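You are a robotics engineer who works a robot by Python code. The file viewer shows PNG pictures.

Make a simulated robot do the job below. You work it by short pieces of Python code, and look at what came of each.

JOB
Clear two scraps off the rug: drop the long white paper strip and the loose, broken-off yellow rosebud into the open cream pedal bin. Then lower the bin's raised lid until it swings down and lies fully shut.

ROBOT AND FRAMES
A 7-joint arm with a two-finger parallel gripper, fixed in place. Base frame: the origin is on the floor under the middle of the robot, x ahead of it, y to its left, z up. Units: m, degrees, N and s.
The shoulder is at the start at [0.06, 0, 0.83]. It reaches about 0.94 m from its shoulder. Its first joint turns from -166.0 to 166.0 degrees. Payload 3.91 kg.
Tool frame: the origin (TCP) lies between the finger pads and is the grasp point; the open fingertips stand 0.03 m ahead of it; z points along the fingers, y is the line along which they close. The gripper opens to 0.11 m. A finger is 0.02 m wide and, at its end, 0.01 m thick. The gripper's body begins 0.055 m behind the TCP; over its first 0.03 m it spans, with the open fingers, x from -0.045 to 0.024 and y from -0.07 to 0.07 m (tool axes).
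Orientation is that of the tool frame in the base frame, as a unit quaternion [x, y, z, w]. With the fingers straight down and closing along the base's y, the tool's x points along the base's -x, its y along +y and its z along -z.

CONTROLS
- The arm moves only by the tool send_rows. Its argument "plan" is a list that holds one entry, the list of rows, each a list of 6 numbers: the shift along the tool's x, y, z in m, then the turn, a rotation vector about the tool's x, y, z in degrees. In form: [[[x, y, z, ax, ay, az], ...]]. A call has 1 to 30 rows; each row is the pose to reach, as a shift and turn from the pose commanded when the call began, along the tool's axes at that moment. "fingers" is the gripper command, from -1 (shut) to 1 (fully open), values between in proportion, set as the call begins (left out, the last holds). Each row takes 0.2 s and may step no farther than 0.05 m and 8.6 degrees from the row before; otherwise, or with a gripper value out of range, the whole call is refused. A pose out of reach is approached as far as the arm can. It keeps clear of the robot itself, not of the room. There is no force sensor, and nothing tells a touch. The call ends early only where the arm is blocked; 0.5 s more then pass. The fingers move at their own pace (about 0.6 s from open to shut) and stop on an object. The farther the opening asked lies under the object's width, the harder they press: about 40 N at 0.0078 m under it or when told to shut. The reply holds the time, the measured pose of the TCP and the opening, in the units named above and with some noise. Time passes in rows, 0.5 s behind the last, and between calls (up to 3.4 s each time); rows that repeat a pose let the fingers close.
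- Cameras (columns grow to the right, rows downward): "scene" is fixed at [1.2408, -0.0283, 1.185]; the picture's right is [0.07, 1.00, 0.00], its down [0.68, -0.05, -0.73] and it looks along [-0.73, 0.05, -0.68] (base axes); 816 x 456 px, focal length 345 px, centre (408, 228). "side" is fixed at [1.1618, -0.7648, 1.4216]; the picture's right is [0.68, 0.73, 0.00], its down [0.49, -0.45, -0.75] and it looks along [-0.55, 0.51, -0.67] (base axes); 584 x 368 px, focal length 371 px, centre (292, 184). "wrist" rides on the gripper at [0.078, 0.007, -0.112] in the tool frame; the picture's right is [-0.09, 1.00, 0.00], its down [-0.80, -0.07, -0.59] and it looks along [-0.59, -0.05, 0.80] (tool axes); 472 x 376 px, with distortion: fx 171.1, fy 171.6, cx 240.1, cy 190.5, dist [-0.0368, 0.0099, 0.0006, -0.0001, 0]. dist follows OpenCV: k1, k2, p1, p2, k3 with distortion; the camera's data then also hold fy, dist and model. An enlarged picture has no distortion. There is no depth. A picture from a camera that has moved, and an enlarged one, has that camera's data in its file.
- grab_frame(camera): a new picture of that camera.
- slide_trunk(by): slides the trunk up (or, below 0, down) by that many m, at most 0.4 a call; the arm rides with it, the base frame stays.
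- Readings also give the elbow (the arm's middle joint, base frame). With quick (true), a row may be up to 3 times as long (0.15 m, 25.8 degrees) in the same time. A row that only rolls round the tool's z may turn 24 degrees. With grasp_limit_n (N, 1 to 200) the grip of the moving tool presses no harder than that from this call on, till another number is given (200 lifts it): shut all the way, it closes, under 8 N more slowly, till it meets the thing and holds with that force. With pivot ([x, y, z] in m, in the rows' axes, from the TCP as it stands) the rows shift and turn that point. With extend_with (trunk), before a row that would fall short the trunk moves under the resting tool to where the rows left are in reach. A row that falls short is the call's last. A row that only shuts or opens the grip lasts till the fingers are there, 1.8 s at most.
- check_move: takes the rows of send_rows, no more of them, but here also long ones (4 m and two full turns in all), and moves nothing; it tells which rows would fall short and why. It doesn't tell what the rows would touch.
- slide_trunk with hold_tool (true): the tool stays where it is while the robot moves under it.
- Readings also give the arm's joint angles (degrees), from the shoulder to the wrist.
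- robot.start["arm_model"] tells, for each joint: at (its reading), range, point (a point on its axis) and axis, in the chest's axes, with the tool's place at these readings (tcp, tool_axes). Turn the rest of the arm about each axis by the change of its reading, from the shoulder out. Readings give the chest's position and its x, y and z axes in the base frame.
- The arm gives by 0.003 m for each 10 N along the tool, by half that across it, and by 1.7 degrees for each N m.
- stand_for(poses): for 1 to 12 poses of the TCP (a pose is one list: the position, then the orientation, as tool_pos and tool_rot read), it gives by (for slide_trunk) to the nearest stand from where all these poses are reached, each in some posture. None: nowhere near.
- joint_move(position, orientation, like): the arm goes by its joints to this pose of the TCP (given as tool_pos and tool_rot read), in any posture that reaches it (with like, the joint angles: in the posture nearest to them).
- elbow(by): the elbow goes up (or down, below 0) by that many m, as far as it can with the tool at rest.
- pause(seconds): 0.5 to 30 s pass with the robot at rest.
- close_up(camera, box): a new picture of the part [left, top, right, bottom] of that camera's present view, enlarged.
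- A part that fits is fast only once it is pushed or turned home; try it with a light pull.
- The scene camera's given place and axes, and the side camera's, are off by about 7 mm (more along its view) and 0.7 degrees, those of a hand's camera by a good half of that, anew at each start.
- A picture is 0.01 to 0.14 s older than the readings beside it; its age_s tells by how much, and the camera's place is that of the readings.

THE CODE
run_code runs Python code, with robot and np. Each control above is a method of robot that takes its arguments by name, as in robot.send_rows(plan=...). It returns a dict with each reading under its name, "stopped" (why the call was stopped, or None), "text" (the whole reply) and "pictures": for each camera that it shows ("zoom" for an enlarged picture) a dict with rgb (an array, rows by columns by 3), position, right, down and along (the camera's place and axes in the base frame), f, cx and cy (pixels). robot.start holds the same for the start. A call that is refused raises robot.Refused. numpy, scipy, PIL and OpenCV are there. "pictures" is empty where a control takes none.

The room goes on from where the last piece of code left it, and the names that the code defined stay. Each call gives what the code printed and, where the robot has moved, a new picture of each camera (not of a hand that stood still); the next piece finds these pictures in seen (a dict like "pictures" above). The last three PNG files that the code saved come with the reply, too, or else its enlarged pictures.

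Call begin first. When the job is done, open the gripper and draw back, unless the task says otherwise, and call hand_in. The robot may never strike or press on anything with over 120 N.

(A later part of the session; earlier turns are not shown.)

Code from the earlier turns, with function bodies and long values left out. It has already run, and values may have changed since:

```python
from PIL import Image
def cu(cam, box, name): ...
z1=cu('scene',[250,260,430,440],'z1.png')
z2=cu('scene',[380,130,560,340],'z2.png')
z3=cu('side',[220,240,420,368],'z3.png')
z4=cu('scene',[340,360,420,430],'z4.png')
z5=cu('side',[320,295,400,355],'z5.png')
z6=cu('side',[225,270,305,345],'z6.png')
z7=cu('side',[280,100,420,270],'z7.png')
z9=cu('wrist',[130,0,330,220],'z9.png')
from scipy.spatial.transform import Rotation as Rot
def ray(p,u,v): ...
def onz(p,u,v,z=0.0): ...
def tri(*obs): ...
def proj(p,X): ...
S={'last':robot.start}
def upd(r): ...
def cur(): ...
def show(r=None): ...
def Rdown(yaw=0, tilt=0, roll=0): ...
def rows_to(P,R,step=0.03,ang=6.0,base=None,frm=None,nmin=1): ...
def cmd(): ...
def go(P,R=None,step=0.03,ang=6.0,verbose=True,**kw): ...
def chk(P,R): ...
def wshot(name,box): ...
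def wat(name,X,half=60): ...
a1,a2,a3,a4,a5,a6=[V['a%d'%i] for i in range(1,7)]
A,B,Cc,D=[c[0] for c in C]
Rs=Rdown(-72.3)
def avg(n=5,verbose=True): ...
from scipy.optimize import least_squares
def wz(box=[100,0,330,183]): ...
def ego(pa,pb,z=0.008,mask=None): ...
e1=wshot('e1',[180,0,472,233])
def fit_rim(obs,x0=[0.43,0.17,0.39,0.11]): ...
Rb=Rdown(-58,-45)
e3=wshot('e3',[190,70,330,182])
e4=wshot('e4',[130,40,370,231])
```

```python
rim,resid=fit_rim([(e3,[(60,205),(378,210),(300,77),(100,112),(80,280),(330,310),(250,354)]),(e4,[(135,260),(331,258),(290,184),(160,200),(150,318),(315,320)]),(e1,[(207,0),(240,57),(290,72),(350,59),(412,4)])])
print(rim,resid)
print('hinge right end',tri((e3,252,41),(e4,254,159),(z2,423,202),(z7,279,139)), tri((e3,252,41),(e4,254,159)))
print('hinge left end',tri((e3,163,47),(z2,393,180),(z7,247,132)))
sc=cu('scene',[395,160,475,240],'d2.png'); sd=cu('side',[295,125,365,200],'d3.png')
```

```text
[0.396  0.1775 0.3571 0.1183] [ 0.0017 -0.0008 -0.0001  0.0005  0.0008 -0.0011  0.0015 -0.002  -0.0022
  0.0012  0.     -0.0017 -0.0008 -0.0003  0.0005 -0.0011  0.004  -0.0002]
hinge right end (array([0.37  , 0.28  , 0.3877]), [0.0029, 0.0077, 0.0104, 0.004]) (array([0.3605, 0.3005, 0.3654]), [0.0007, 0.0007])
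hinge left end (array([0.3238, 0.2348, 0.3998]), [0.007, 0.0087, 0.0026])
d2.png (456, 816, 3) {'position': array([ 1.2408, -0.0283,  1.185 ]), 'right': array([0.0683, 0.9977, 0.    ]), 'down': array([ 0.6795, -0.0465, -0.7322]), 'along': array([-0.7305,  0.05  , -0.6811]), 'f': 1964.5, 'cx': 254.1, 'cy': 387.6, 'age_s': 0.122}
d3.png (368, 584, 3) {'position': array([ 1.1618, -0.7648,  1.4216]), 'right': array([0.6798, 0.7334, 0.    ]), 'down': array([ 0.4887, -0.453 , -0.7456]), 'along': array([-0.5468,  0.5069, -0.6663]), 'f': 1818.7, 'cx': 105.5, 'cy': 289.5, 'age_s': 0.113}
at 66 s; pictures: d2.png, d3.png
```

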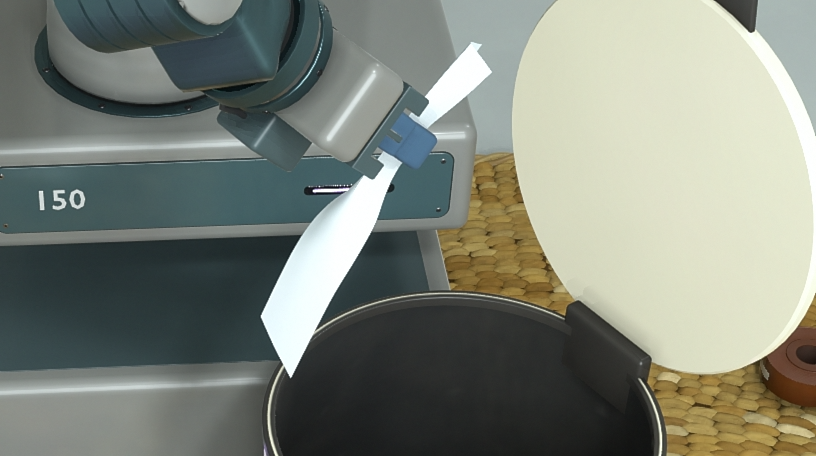

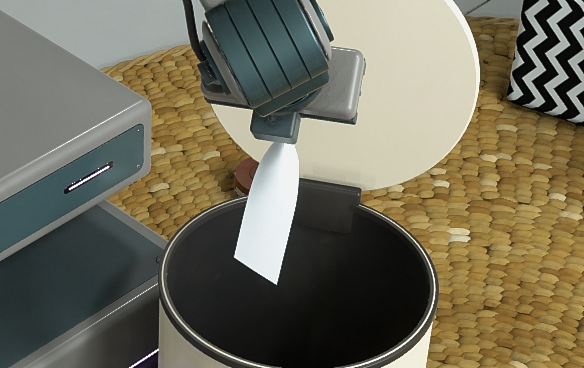

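```python
p,R=cur()
tipnear=p+R.apply([0,0.005,0.03])
bud=np.array([0.8165,-0.0845,0.024]); sheet=np.array([0.799,-0.1031,0.0082]); stem=np.array([0.8021,-0.0391,0.0114])
hr=np.array([0.3605,0.3005,0.3654])
def fixcam(p,x):
    q=dict(p); Rr=Rot.from_rotvec(x[3:]); q['position']=np.array(p['position'])+x[:3]
    for k in ['right','down','along']: q[k]=Rr.apply(p[k])
    return q
def calib(obs):
    def res(x):
        o=[]
        for p,uv,X,s in obs:
            q=fixcam(p,x); d=(np.array(X)-q['position'])@q['along']
            o+=list((proj(q,X)-np.array(uv))/q['f']*d/s)
        return np.r_[o,x[:3]/0.007,x[3:]/np.radians(0.7)]
    s=least_squares(res,np.zeros(6)); print(s.x[:3],np.degrees(s.x[3:]),np.round(s.fun,1)); return s.x
xs=calib([(z1,(403,124),A,0.002),(z1,(405,147),B,0.002),(z1,(277,165),D,0.002),(z4,(374,275),bud,0.003),(z4,(334,256),sheet,0.002),(sc,(428,153),tipnear,0.003),(z2,(423,202),hr,0.01)])
xd=calib([(z6,(320,98),A,0.002),(z6,(353,124),B,0.002),(z6,(193,286),D,0.002),(z6,(221,320),Cc,0.002),(z5,(291,194),bud,0.003),(z5,(247,205),sheet,0.002),(z5,(316,143),stem,0.002),(z7,(279,139),hr,0.01)])
SC=lambda p:fixcam(p,xs); SD=lambda p:fixcam(p,xd)
print(fit_rim([(SC(z2),[(280,223),(428,236),(350,178),(362,280)]),(SD(z7),[(192,178),(311,180),(250,140),(252,218)])]))
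for a,b in [((261,317),(234,257)),((291,377),(276,285))]:
    X,e=tri((SC(sc),*a),(SD(sd),*b)); print(X,e,R.inv().apply(X-p))
print('hinge R',tri((SC(sc),651,356),(SD(sd),361,189)))
print('hinge L',tri((SC(z2),396,180),(SD(z7),247,132)))
print('tab',tri((SC(z2),447,48),(SD(z7),275,20)))
```

```text
[0.005  0.0015 0.0027] [ 0.9346 -0.1621 -0.1184] [ 0.5 -0.2  0.1 -0.5 -0.6 -0.4 -0.2  0.8  0.8  0.5 -1.   0.   0.5  0.4
  0.7  0.2  0.4  1.3 -0.2 -0.2]
[-0.0014  0.0016 -0.0039] [-0.1278  0.061  -0.0605] [-0.2 -0.1  0.2  0.4  0.1 -0.8  0.5  0.5 -0.3 -0.1  0.1  0.1 -0.5 -0.
  0.2 -0.1 -0.2  0.2 -0.6 -0.2  0.1 -0.1]
(array([0.3945, 0.1759, 0.3564, 0.1178]), array([ 0.0003,  0.0005, -0.0004, -0.0008,  0.0005,  0.0007, -0.0005,
       -0.0002]))
[0.4348 0.046  0.482 ] [0.0008, 0.0008] [-0.1234 -0.0292  0.0456]
[0.4679 0.0601 0.4663] [0.0002, 0.0002] [-0.1386  0.0063  0.0526]
hinge R (array([0.361 , 0.2961, 0.3727]), [0.0008, 0.0008])
hinge L (array([0.3036, 0.2604, 0.3715]), [0.0006, 0.0006])
tab (array([0.3181, 0.298 , 0.6307]), [0.0002, 0.0002])
at 66 s; pictures: none, as the robot has not moved
```

```python
BIN=np.array([0.395,0.177,0.357])
Rb=Rdown(-58,-50)
go([0.398,0.172,0.56],Rb,step=0.02)
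chk([0.398,0.172,0.385],Rb)
go([0.398,0.172,0.385],Rb,step=0.015)
sc=cu('scene',[380,160,510,280],'d2.png'); sd=cu('side',[280,125,385,215],'d3.png')
```

```text
t 68.0 pos [0.3977 0.1711 0.5578] rot [ 0.437  0.794  0.203 -0.37 ] w 0.0018 stop None
  q [-24.4, 19.5, -22.4, 118.3, 48.9, 81.7, 34.3] elbow [0.2129, 0.0493, 0.9094] trunk [-0.006, 0.604]
  err [-0.0003 -0.0009 -0.0022] 0.38
every row is in reach
t 70.8 pos [0.398  0.1725 0.3826] rot [ 0.438  0.794  0.205 -0.369] w 0.0018 stop None
  q [-20.9, 42.3, -18.7, 120.7, 60.4, 69.5, 12.3] elbow [0.3286, 0.0878, 0.8165] trunk [-0.006, 0.604]
  err [ 0.      0.0005 -0.0024] 0.23
d2.png (456, 816, 3) {'position': array([ 1.2408, -0.0283,  1.185 ]), 'right': array([0.0683, 0.9977, 0.    ]), 'down': array([ 0.6795, -0.0465, -0.7322]), 'along': array([-0.7305,  0.05  , -0.6811]), 'f': 1309.6, 'cx': 267.4, 'cy': 258.4, 'age_s': 0.084}
d3.png (368, 584, 3) {'position': array([ 1.1618, -0.7648,  1.4216]), 'right': array([0.6798, 0.7334, 0.    ]), 'down': array([ 0.4887, -0.453 , -0.7456]), 'along': array([-0.5468,  0.5069, -0.6663]), 'f': 1515.6, 'cx': 126.4, 'cy': 241.2, 'age_s': 0.075}
at 71 s; pictures: scene, wrist, side, d2.png, d3.png
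```

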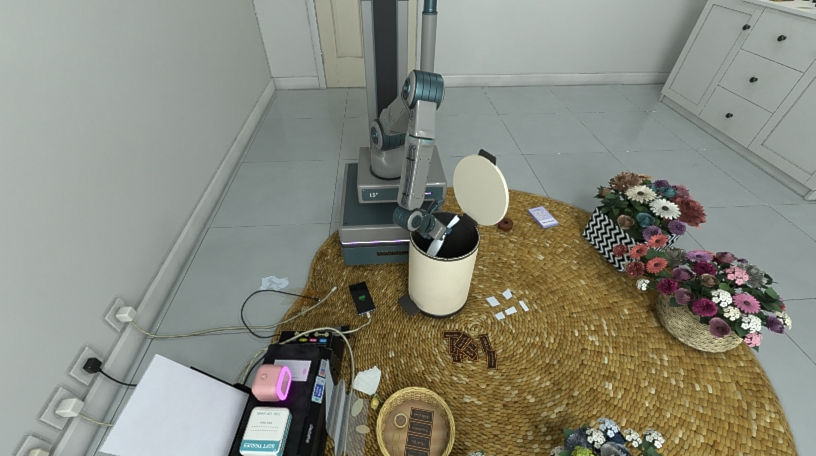

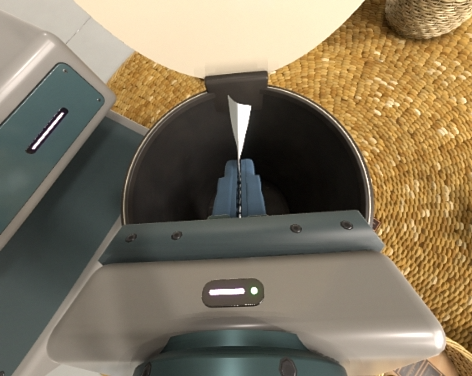

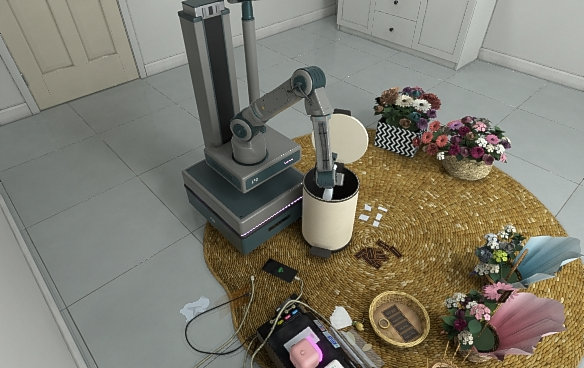

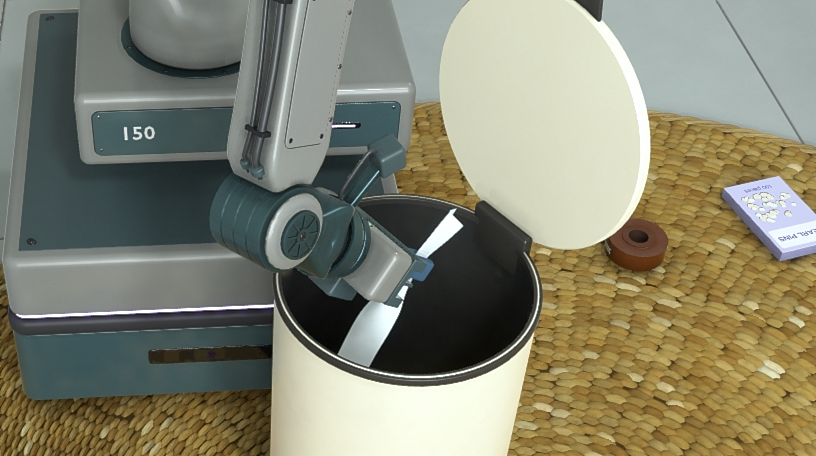

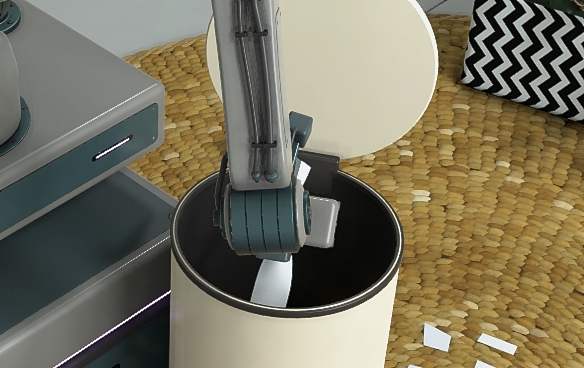

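```python
r=upd(robot.send_rows(plan=[[[0,0,0,0,0,0]]*5],fingers=0.3)); show()
upd(robot.pause(seconds=1.0))
wshot('g1',[110,60,380,275])
sc=cu('scene',[380,160,510,280],'d2.png')
```

```text
t 72.4 pos [0.3973 0.1712 0.3819] rot [ 0.438  0.794  0.204 -0.369] w 0.0721 stop None
  q [-20.9, 42.2, -18.6, 120.9, 60.4, 69.4, 12.3] elbow [0.3284, 0.09, 0.82] trunk [-0.006, 0.604]
d2.png (456, 816, 3) {'position': array([ 1.2408, -0.0283,  1.185 ]), 'right': array([0.0683, 0.9977, 0.    ]), 'down': array([ 0.6795, -0.0465, -0.7322]), 'along': array([-0.7305,  0.05  , -0.6811]), 'f': 1309.6, 'cx': 267.4, 'cy': 258.4, 'age_s': 0.125}
at 73 s; pictures: scene, wrist, side, g1.png, d2.png
```

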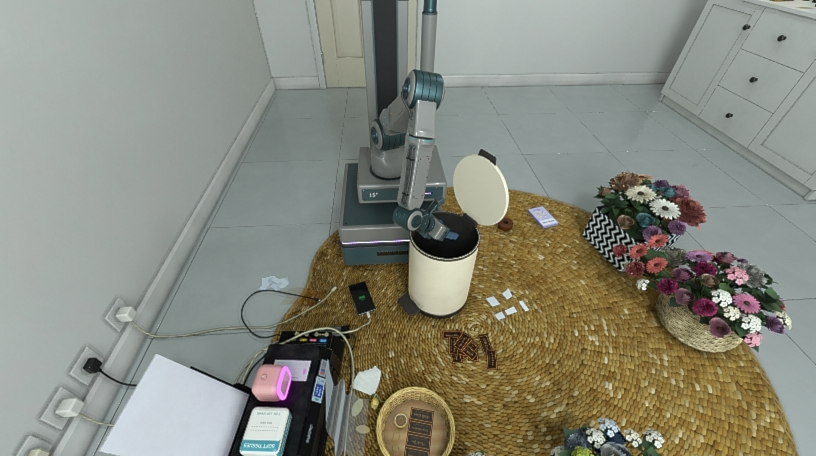

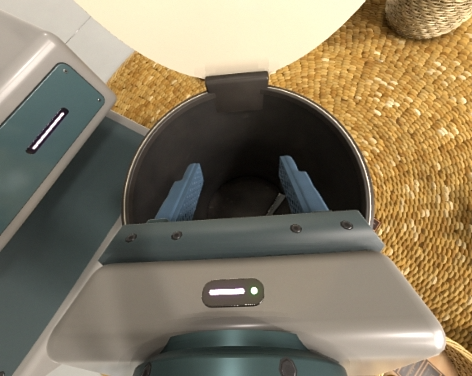

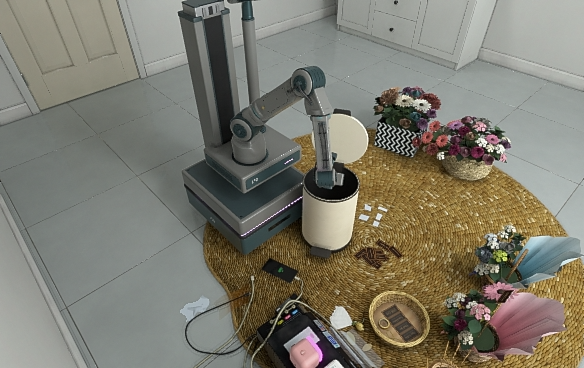

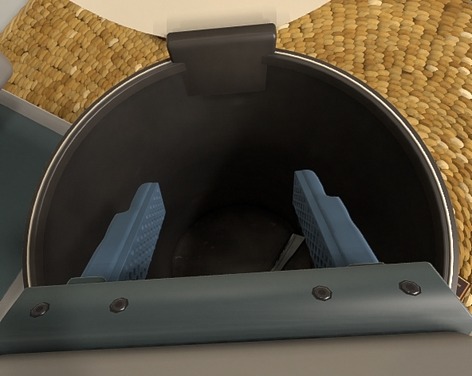

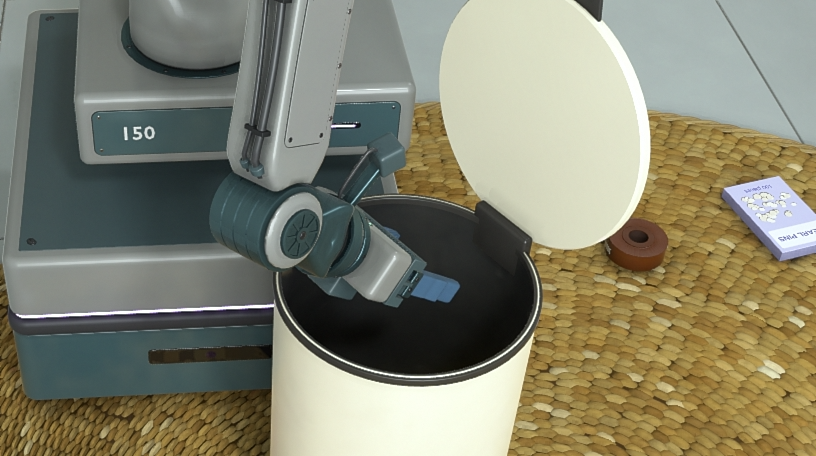

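```python
go([0.40,0.168,0.50],Rb,step=0.02)
go([0.405,0.16,0.52],Rdown(-58,-15),step=0.02,fingers=1)
p=wat('g1',[0.395,0.177,0.1],70)
im=(255*(p['rgb']/255.)**0.55).astype(np.uint8); Image.fromarray(im).save('g2.png')
```

```text
t 75.0 pos [0.3984 0.1699 0.4973] rot [ 0.438  0.794  0.203 -0.369] w 0.0721 stop None
  q [-22.9, 26.6, -21.3, 120.6, 52.1, 76.7, 26.3] elbow [0.2485, 0.0642, 0.8841] trunk [-0.006, 0.604]
  err [-0.0016  0.0019 -0.0027] 0.32
t 76.6 pos [0.4052 0.1607 0.5181] rot [ 0.48   0.867  0.062 -0.116] w 0.1101 stop None
  q [-41.2, 13.1, -26.8, 122.4, 25.5, 53.6, 56.1] elbow [0.1625, 0.0647, 0.9235] trunk [-0.006, 0.604]
  err [ 0.0002  0.0007 -0.0019] 0.27
at 77 s; pictures: scene, wrist, side, g1.png, g2.png
```

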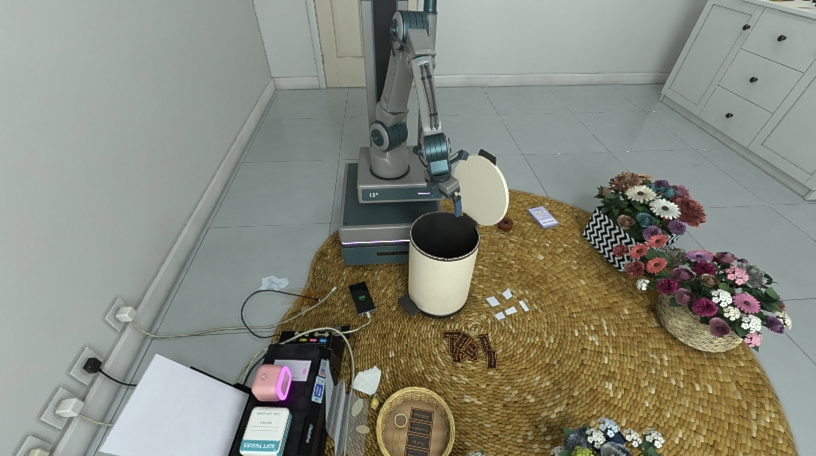

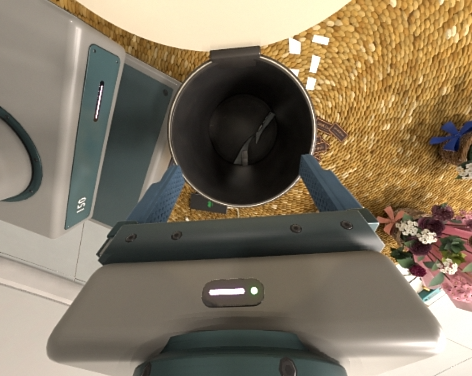

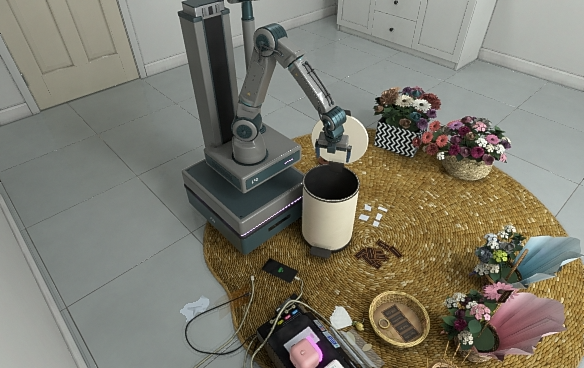

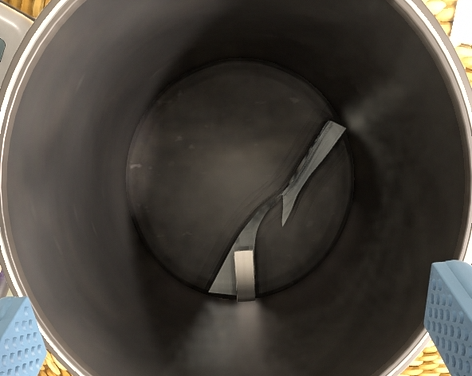

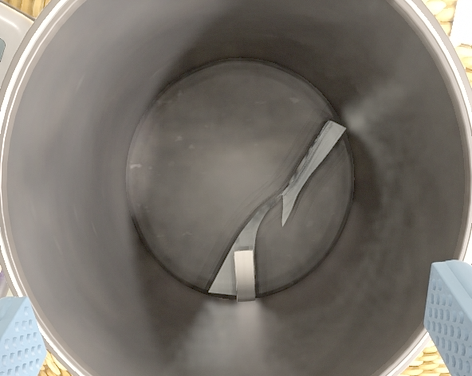

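```python
go([0.48,0.0,0.53],Rdown(-58,-10),step=0.025)
go([0.60,-0.09,0.42],Rdown(-6,10),step=0.025,fingers=-0.2)
chk([0.76,-0.085,0.20],Rdown(-6,15))
go([0.76,-0.085,0.20],Rdown(-6,15),step=0.025)
h1=wat('h1',bud,45)
h2=wat('h2',bud,110)
```

```text
t 78.8 pos [0.4802 0.0007 0.5267] rot [ 0.481  0.872  0.041 -0.078] w 0.1101 stop None
  q [-25.7, 19.8, -35.3, 112.5, 21.8, 60.1, 36.7] elbow [0.2126, 0.0498, 0.9053] trunk [-0.006, 0.604]
  err [ 0.0002  0.0007 -0.0033] 0.34
t 81.2 pos [ 0.6008 -0.0921  0.4177] rot [ 0.051  0.995 -0.005  0.084] w 0.0755 stop None
  q [-5.0, 37.2, -19.7, 102.5, 22.5, 34.2, -22.1] elbow [0.3186, 0.0124, 0.8411] trunk [-0.006, 0.604]
  err [ 0.0008 -0.0021 -0.0023] 0.38
every row is in reach
t 84.1 pos [ 0.7584 -0.0842  0.1987] rot [ 0.051  0.99  -0.006  0.129] w 0.0439 stop None
  q [-0.1, 77.7, -14.7, 58.5, 25.9, 31.8, -16.1] elbow [0.437, -0.01, 0.6032] trunk [-0.006, 0.604]
  err [-0.0016  0.0008 -0.0013] 0.21
at 84 s; pictures: scene, wrist, side, h1.png, h2.png
```

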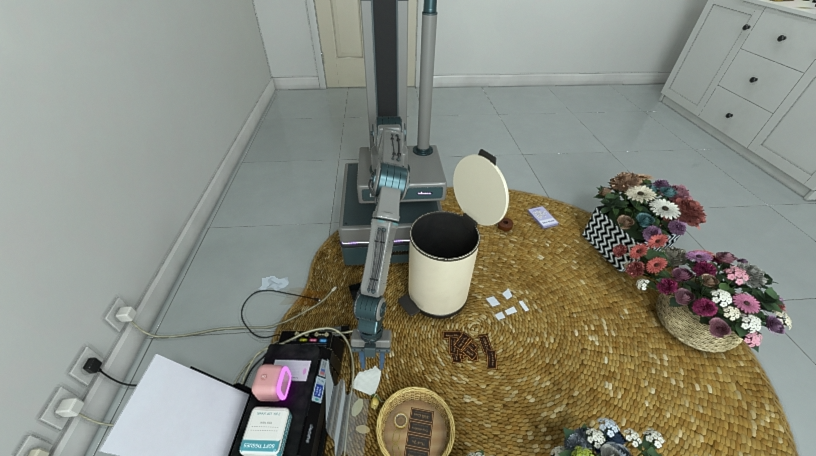

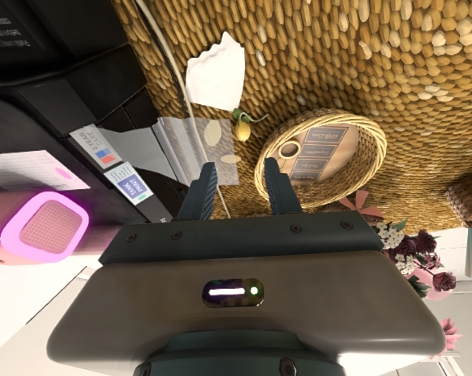

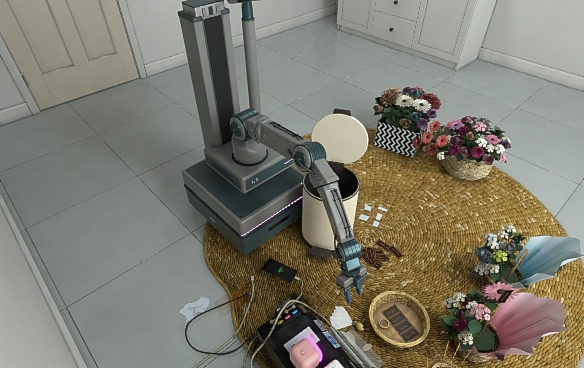

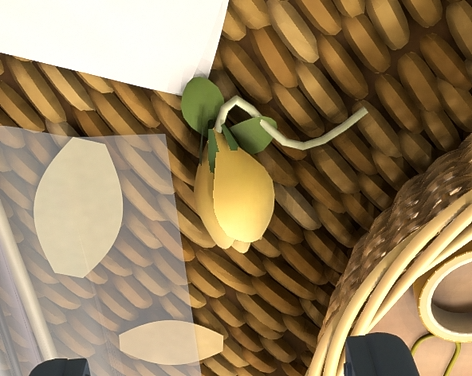

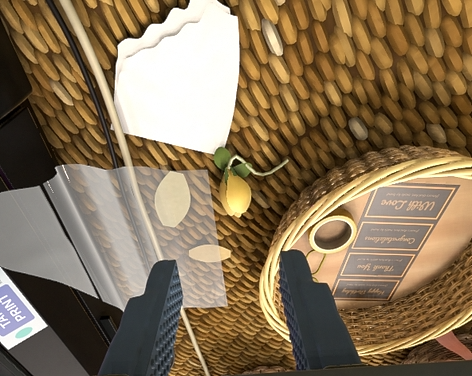

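```python
print('bud',tri((h1,235,198),(a5,247,208),(a2,250,203),(SD(z5),291,194),(SC(z4),374,275)))
print('bud base',tri((h1,220,138),(a5,243,172),(a2,249,174),(SD(z5),266,172),(SC(z4),374,236)))
print('bud tip',tri((h1,241,250),(a5,247,240),(a2,249,229),(SD(z5),312,213),(SC(z4),374,322)))
print('stem end',tri((h1,366,110),(a5,329,166),(SD(z5),316,143)))
print('stem mid',tri((h1,300,146),(a5,290,183),(a2,285,181)))
print('stem bend',tri((h1,236,100),(a5,256,155),(a2,258,160)))
print('sheet corner',tri((h1,164,134),(a5,210,167),(SD(z5),247,205)))
print('widths',onz(h1,195,195,0.024),onz(h1,275,195,0.024))
# basket rim (outer top) fit
bk,res=fit_rim([(SC(z1),[(500,415),(600,321),(697,425),(530,350),(665,345)]),(SD(z3),[(433,205),(500,147),(520,307),(455,165),(455,275)]),(h2,[(259,300),(280,232),(330,190),(400,165)])],[0.9,0.03,0.07,0.11])
print(bk,res)
for t in [28,30,32,35,38]:
    R=Rdown(-3,t); tip=np.array([0.822,-0.084,0.0185]); P=tip-R.apply([0,0,0.03])
    print(t,P); chk(P,R)
```

```text
bud (array([ 0.8163, -0.0846,  0.0258]), [0.001, 0.0006, 0.0014, 0.0014, 0.0016])
bud base (array([ 0.7959, -0.0852,  0.0233]), [0.0018, 0.001, 0.0021, 0.0015, 0.0014])
bud tip (array([ 0.8361, -0.0851,  0.0269]), [0.0013, 0.001, 0.0014, 0.0009, 0.0015])
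stem end (array([ 0.803 , -0.0395,  0.0126]), [0.0008, 0.0008, 0.0007])
stem mid (array([ 0.8066, -0.0613,  0.0184]), [0.0014, 0.0008, 0.002])
stem bend (array([ 0.7904, -0.079 ,  0.0147]), [0.001, 0.0007, 0.0014])
sheet corner (array([ 0.7993, -0.1041,  0.0105]), [0.0007, 0.0007, 0.0001])
widths [ 0.8149 -0.0978  0.024 ] [ 0.8201 -0.0722  0.024 ]
[0.9076 0.0369 0.0633 0.1173] [-0.0016  0.001  -0.0024 -0.      0.0054 -0.0016  0.0003 -0.001  -0.0032
  0.005  -0.0011  0.0014  0.0007 -0.003 ]
28 [ 0.8079 -0.0833  0.045 ]
would fall short: row 2 (row 2: the arm is stretched; short by 0.012 m and 1.0 degrees; no clear posture reaches the last pose from here; with extend_with the robot looks for a place from which the rows are in reach)
30 [ 0.807  -0.0832  0.0445]
every row is in reach
32 [ 0.8061 -0.0832  0.0439]
every row is in reach
35 [ 0.8048 -0.0831  0.0431]
every row is in reach
38 [ 0.8036 -0.083   0.0421]
every row is in reach
at 84 s; pictures: scene, wrist, side
```

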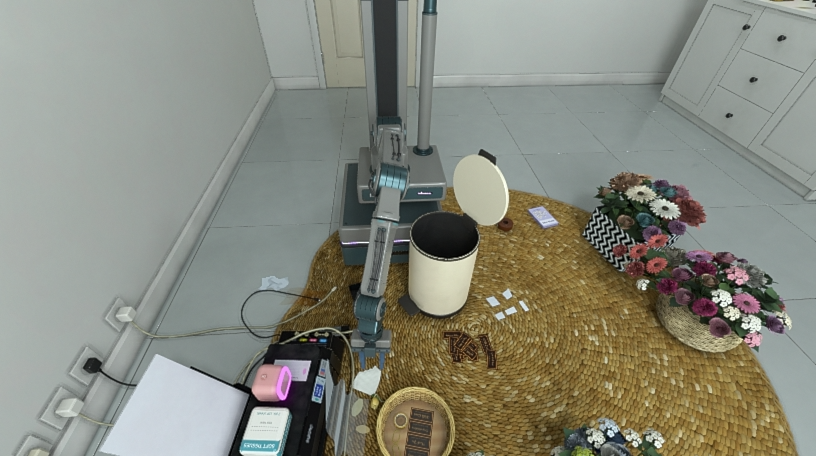

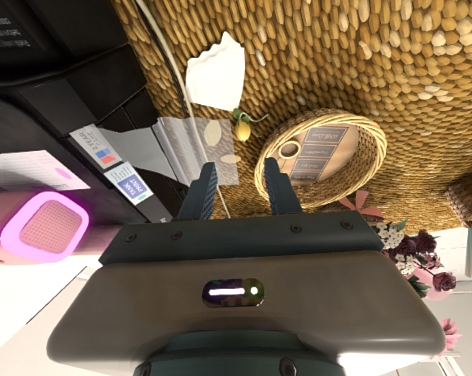

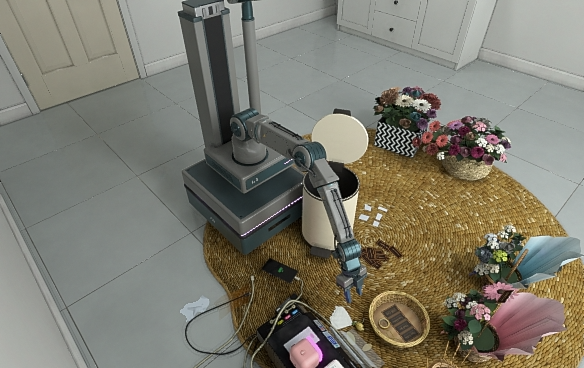

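```python
Rg=Rdown(-3,37); tip=np.array([0.8235,-0.0853,0.0205]); Pg=tip-Rg.apply([0,0,0.03]); print(Pg)
zt=Rg.apply([0,0,1])
S['cmd']=None
go(Pg-zt*0.06,Rg,step=0.015,ang=3,fingers=-0.27)
h3=wshot('h3',[180,100,300,196])
sc=cu('scene',[320,330,440,440],'d2.png'); sd=cu('side',[290,260,410,360],'d3.png')
```

```text
[ 0.8055 -0.0844  0.0445]
t 86.0 pos [ 0.7703 -0.0822  0.0904] rot [ 0.025  0.948 -0.011  0.317] w 0.0397 stop None
  q [12.2, 89.8, 9.2, 59.8, 20.4, -6.5, -33.2] elbow [0.4344, -0.0734, 0.5223] trunk [-0.006, 0.604]
  err [ 0.0009  0.0003 -0.002 ] 0.31
d2.png (456, 816, 3) {'position': array([ 1.2408, -0.0283,  1.185 ]), 'right': array([0.0683, 0.9977, 0.    ]), 'down': array([ 0.6795, -0.0465, -0.7322]), 'along': array([-0.7305,  0.05  , -0.6811]), 'f': 1428.7, 'cx': 524.1, 'cy': -422.8, 'age_s': 0.1}
d3.png (368, 584, 3) {'position': array([ 1.1618, -0.7648,  1.4216]), 'right': array([0.6798, 0.7334, 0.    ]), 'down': array([ 0.4887, -0.453 , -0.7456]), 'along': array([-0.5468,  0.5069, -0.6663]), 'f': 1364.0, 'cx': 78.6, 'cy': -279.7, 'age_s': 0.091}
at 86 s; pictures: scene, wrist, side, h3.png, d2.png, d3.png
```

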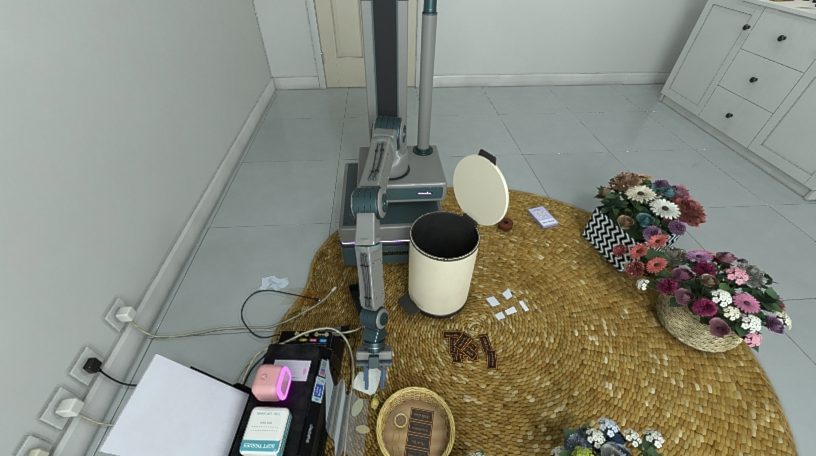

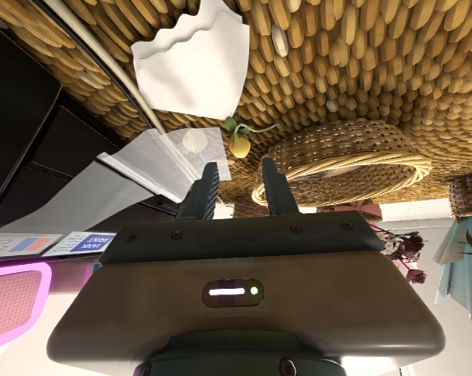

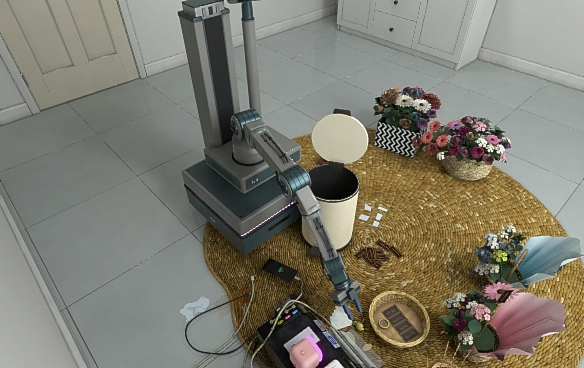

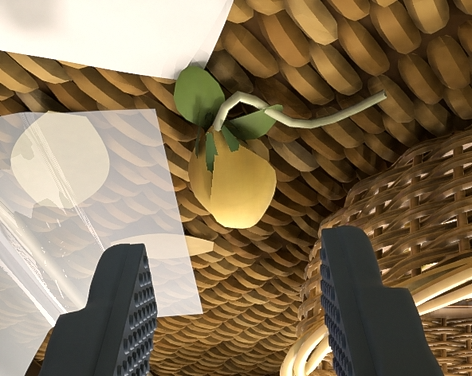

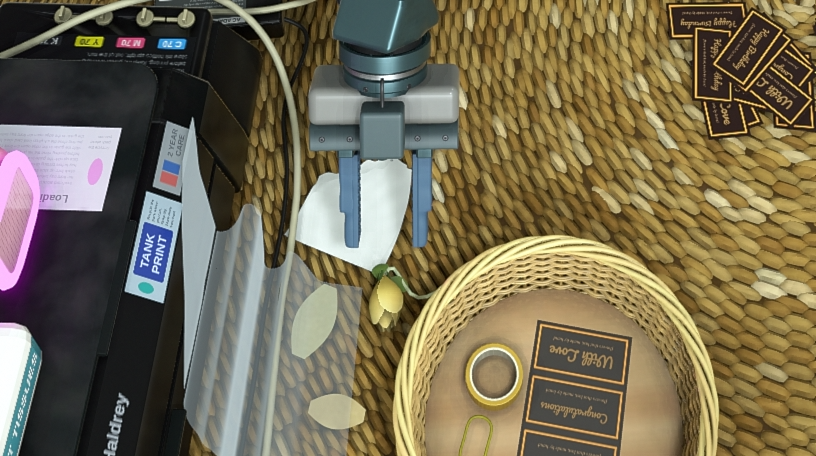

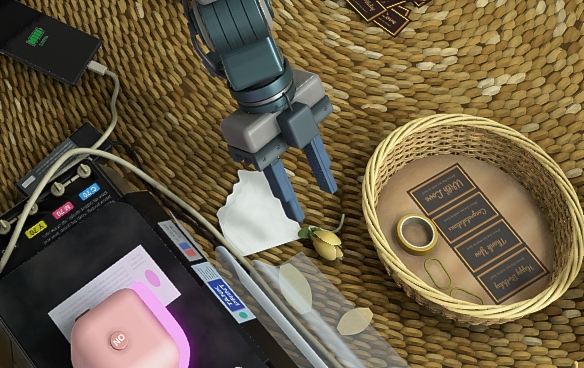

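```python
print('bud',tri((h1,235,198),(h3,233,180),(a5,247,208),(SD(z5),291,194),(SC(z4),374,275)))
p,R=cur(); print('proj',proj(h3,[0.8163,-0.0846,0.0258]), R.inv().apply(np.array([0.8163,-0.0846,0.025])-p))
go(Pg-zt*0.02,Rg,step=0.008)
h4=wshot('h4',[180,100,300,196])
p,R=cur(); print('proj',proj(h4,[0.8163,-0.0846,0.0258]), R.inv().apply(np.array([0.8163,-0.0846,0.025])-p))
sc=cu('scene',[345,365,415,425],'d2.png'); sd=cu('side',[325,290,395,345],'d3.png')
```

```text
bud (array([ 0.8165, -0.0848,  0.0253]), [0.0011, 0.0016, 0.0006, 0.0011, 0.002])
proj [235.9831 185.9468] [0.0026 0.0004 0.08  ]
t 87.6 pos [ 0.7942 -0.0847  0.0603] rot [ 0.025  0.948 -0.011  0.317] w 0.0397 stop None
  q [8.7, 98.3, 3.8, 43.8, 23.4, 1.1, -30.7] elbow [0.4279, -0.0527, 0.4666] trunk [-0.006, 0.604]
  err [ 0.0007 -0.001  -0.0001] 0.31
proj [237.237  243.8265] [0.0036 0.0015 0.0415]
d2.png (456, 816, 3) {'position': array([ 1.2408, -0.0283,  1.185 ]), 'right': array([0.0683, 0.9977, 0.    ]), 'down': array([ 0.6795, -0.0465, -0.7322]), 'along': array([-0.7305,  0.05  , -0.6811]), 'f': 2619.3, 'cx': 620.8, 'cy': -1041.2, 'age_s': 0.094}
d3.png (368, 584, 3) {'position': array([ 1.1618, -0.7648,  1.4216]), 'right': array([0.6798, 0.7334, 0.    ]), 'down': array([ 0.4887, -0.453 , -0.7456]), 'along': array([-0.5468,  0.5069, -0.6663]), 'f': 2480.1, 'cx': -163.0, 'cy': -709.2, 'age_s': 0.085}
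at 88 s; pictures: scene, wrist, side, h4.png, d2.png, d3.png
```

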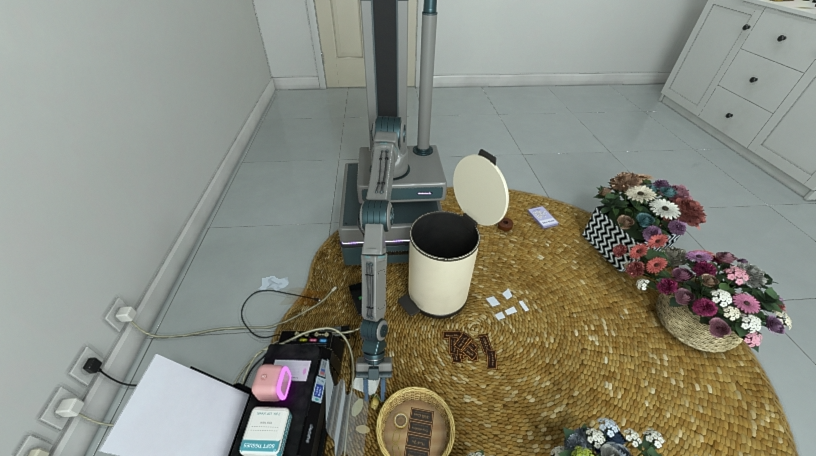

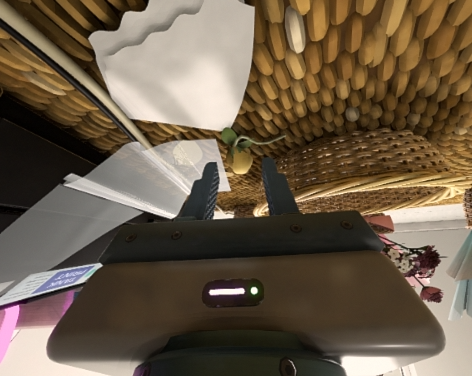

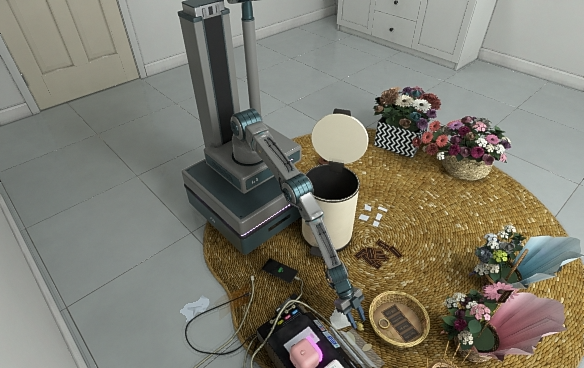

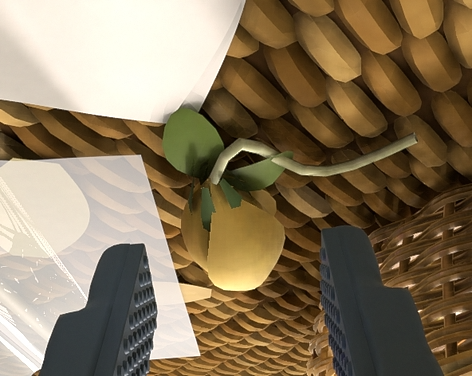

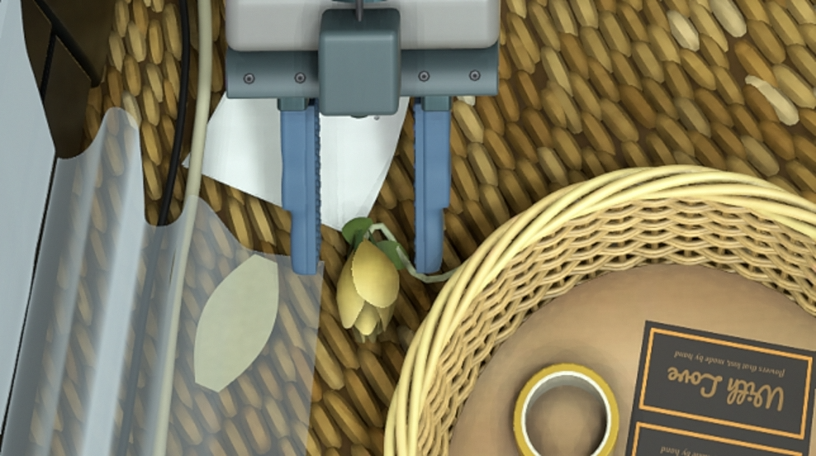

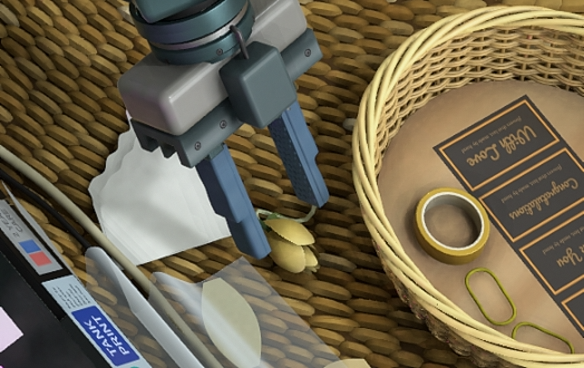

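```python
go(Pg+np.array([-0.0008,0.0005,0]),Rg,step=0.005)
h4=wshot('h4',[180,120,300,216])
p,R=cur(); print(R.inv().apply(np.array([0.8163,-0.0846,0.025])-p), 'low corner',p+R.apply([0.01,0,0.03]))
sc=cu('scene',[345,365,415,425],'d2.png'); sd=cu('side',[325,290,395,345],'d3.png')
```

```text
t 88.9 pos [ 0.8053 -0.0826  0.0431] rot [ 0.025  0.948 -0.011  0.317] w 0.0397 stop None
  q [6.2, 104.9, -2.4, 31.6, 25.7, 7.2, -26.2] elbow [0.4161, -0.0424, 0.4264] trunk [-0.006, 0.604]
  err [ 0.0006  0.0013 -0.0014] 0.31
[ 0.002  -0.0013  0.0211] low corner [ 0.8153 -0.0833  0.0131]
d2.png (456, 816, 3) {'position': array([ 1.2408, -0.0283,  1.185 ]), 'right': array([0.0683, 0.9977, 0.    ]), 'down': array([ 0.6795, -0.0465, -0.7322]), 'along': array([-0.7305,  0.05  , -0.6811]), 'f': 2619.3, 'cx': 620.8, 'cy': -1041.2, 'age_s': 0.073}
d3.png (368, 584, 3) {'position': array([ 1.1618, -0.7648,  1.4216]), 'right': array([0.6798, 0.7334, 0.    ]), 'down': array([ 0.4887, -0.453 , -0.7456]), 'along': array([-0.5468,  0.5069, -0.6663]), 'f': 2480.1, 'cx': -163.0, 'cy': -709.2, 'age_s': 0.064}
at 89 s; pictures: scene, wrist, side, h4.png, d2.png, d3.png
```

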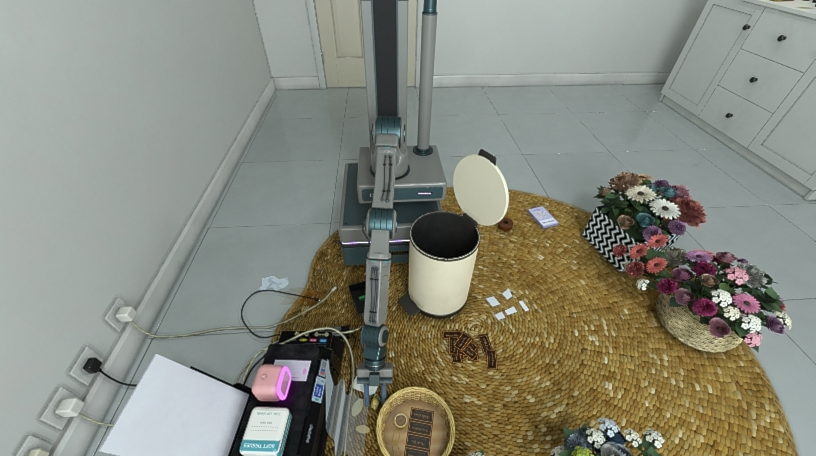

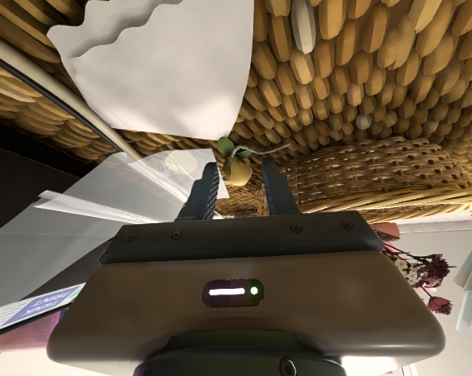

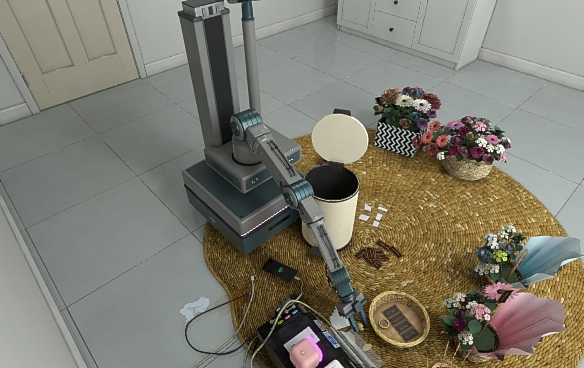

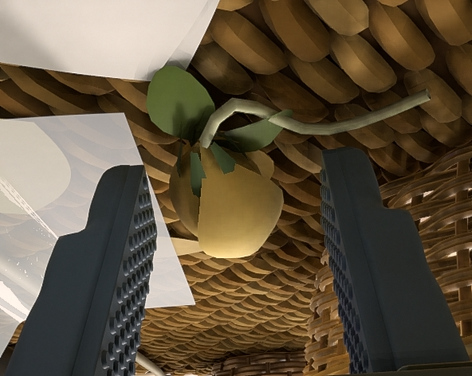

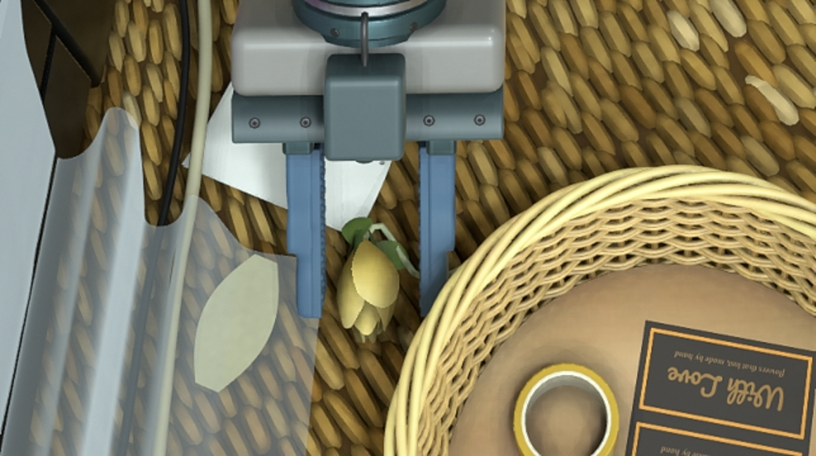

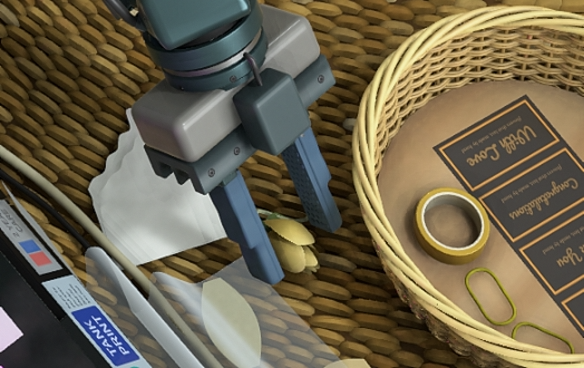

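```python
r=upd(robot.send_rows(plan=[[[0,0,0,0,0,0]]*2],fingers=-1,grasp_limit_n=6)); show()
upd(robot.pause(seconds=0.5)); show()
h4=wshot('h4',[180,120,300,216])
sc=cu('scene',[345,365,415,425],'d2.png'); sd=cu('side',[325,290,395,345],'d3.png')
```

```text
t 91.2 pos [ 0.8053 -0.0825  0.0427] rot [ 0.026  0.948 -0.011  0.317] w 0.0207 stop None
  q [6.3, 104.9, -2.2, 31.5, 25.6, 7.2, -26.3] elbow [0.4161, -0.0411, 0.4269] trunk [-0.006, 0.604]
t 91.7 pos [ 0.8053 -0.0825  0.0427] rot [ 0.026  0.948 -0.011  0.317] w 0.0199 stop None
  q [6.3, 104.9, -2.2, 31.5, 25.6, 7.2, -26.3] elbow [0.4161, -0.0411, 0.4269] trunk [-0.006, 0.604]
d2.png (456, 816, 3) {'position': array([ 1.2408, -0.0283,  1.185 ]), 'right': array([0.0683, 0.9977, 0.    ]), 'down': array([ 0.6795, -0.0465, -0.7322]), 'along': array([-0.7305,  0.05  , -0.6811]), 'f': 2619.3, 'cx': 620.8, 'cy': -1041.2, 'age_s': 0.124}
d3.png (368, 584, 3) {'position': array([ 1.1618, -0.7648,  1.4216]), 'right': array([0.6798, 0.7334, 0.    ]), 'down': array([ 0.4887, -0.453 , -0.7456]), 'along': array([-0.5468,  0.5069, -0.6663]), 'f': 2480.1, 'cx': -163.0, 'cy': -709.2, 'age_s': 0.115}
at 92 s; pictures: scene, wrist, side, h4.png, d2.png, d3.png
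```

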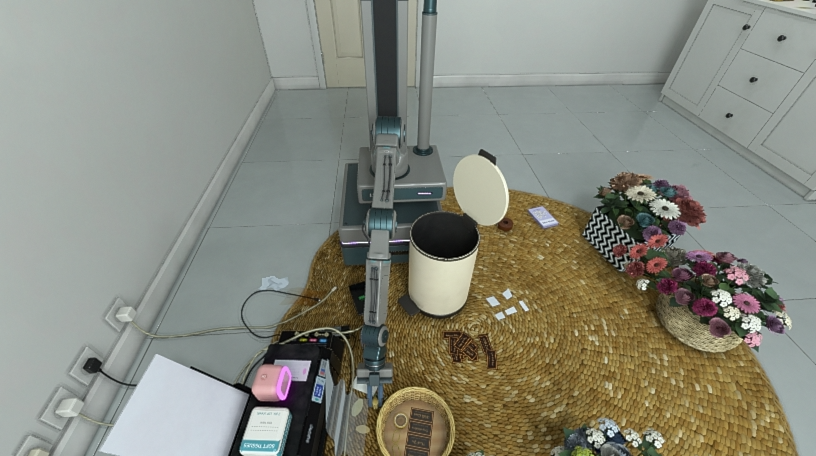

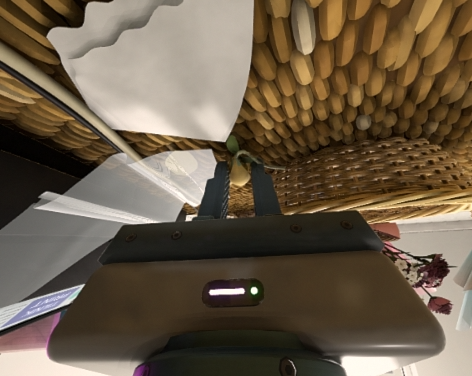

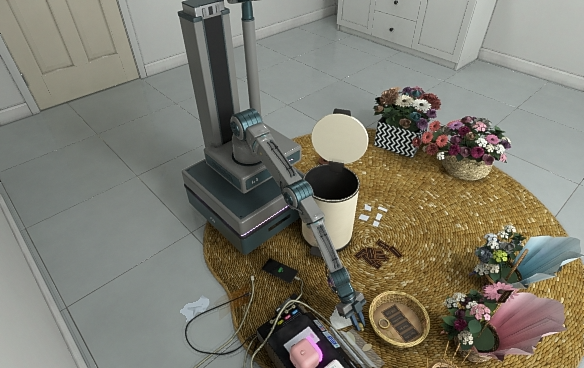

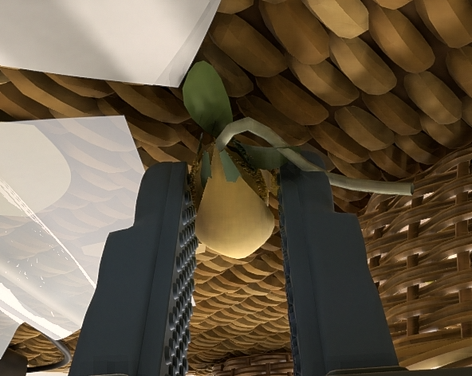

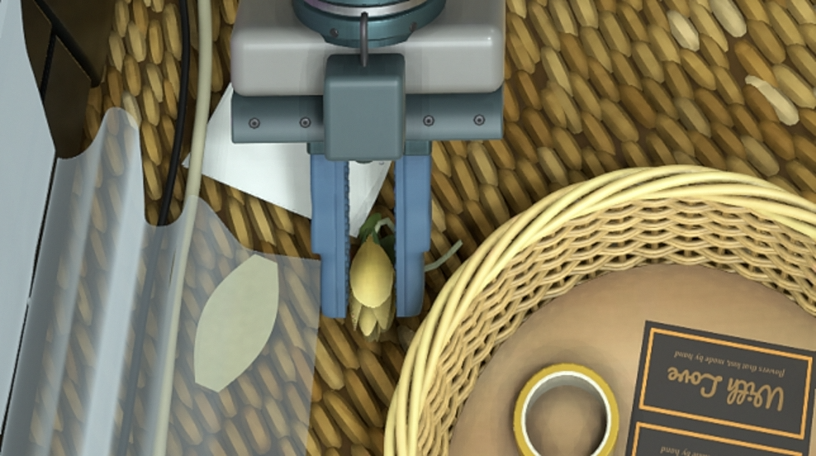

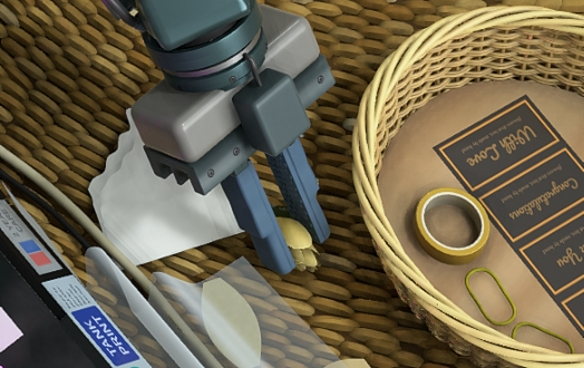

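```python
p0=cmd()[0]
go(p0+np.array([-0.006,0,0.02]),Rg,step=0.005)
go(p0+np.array([-0.05,0,0.10]),Rg,step=0.015)
h4=wshot('h4',[180,120,300,216])
sc=cu('scene',[325,345,425,435],'d2.png'); sd=cu('side',[305,270,405,350],'d3.png')
```

```text
t 93.2 pos [ 0.7996 -0.085   0.0643] rot [ 0.026  0.948 -0.011  0.317] w 0.0199 stop None
  q [8.1, 98.4, 2.6, 42.5, 23.9, 2.4, -29.8] elbow [0.4252, -0.0511, 0.4655] trunk [-0.006, 0.604]
  err [ 0.0009 -0.0011 -0.0002] 0.34
t 95.0 pos [ 0.7541 -0.0836  0.1419] rot [ 0.026  0.948 -0.01   0.317] w 0.0198 stop None
  q [15.2, 79.5, 12.1, 73.5, 22.8, -10.0, -37.5] elbow [0.4318, -0.0939, 0.5872] trunk [-0.006, 0.604]
  err [-0.0006  0.0003 -0.0026] 0.24
d2.png (456, 816, 3) {'position': array([ 1.2408, -0.0283,  1.185 ]), 'right': array([0.0683, 0.9977, 0.    ]), 'down': array([ 0.6795, -0.0465, -0.7322]), 'along': array([-0.7305,  0.05  , -0.6811]), 'f': 1746.2, 'cx': 575.2, 'cy': -592.8, 'age_s': 0.086}
d3.png (368, 584, 3) {'position': array([ 1.1618, -0.7648,  1.4216]), 'right': array([0.6798, 0.7334, 0.    ]), 'down': array([ 0.4887, -0.453 , -0.7456]), 'along': array([-0.5468,  0.5069, -0.6663]), 'f': 1705.1, 'cx': 2.2, 'cy': -395.6, 'age_s': 0.077}
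at 95 s; pictures: scene, wrist, side, h4.png, d2.png, d3.png
```

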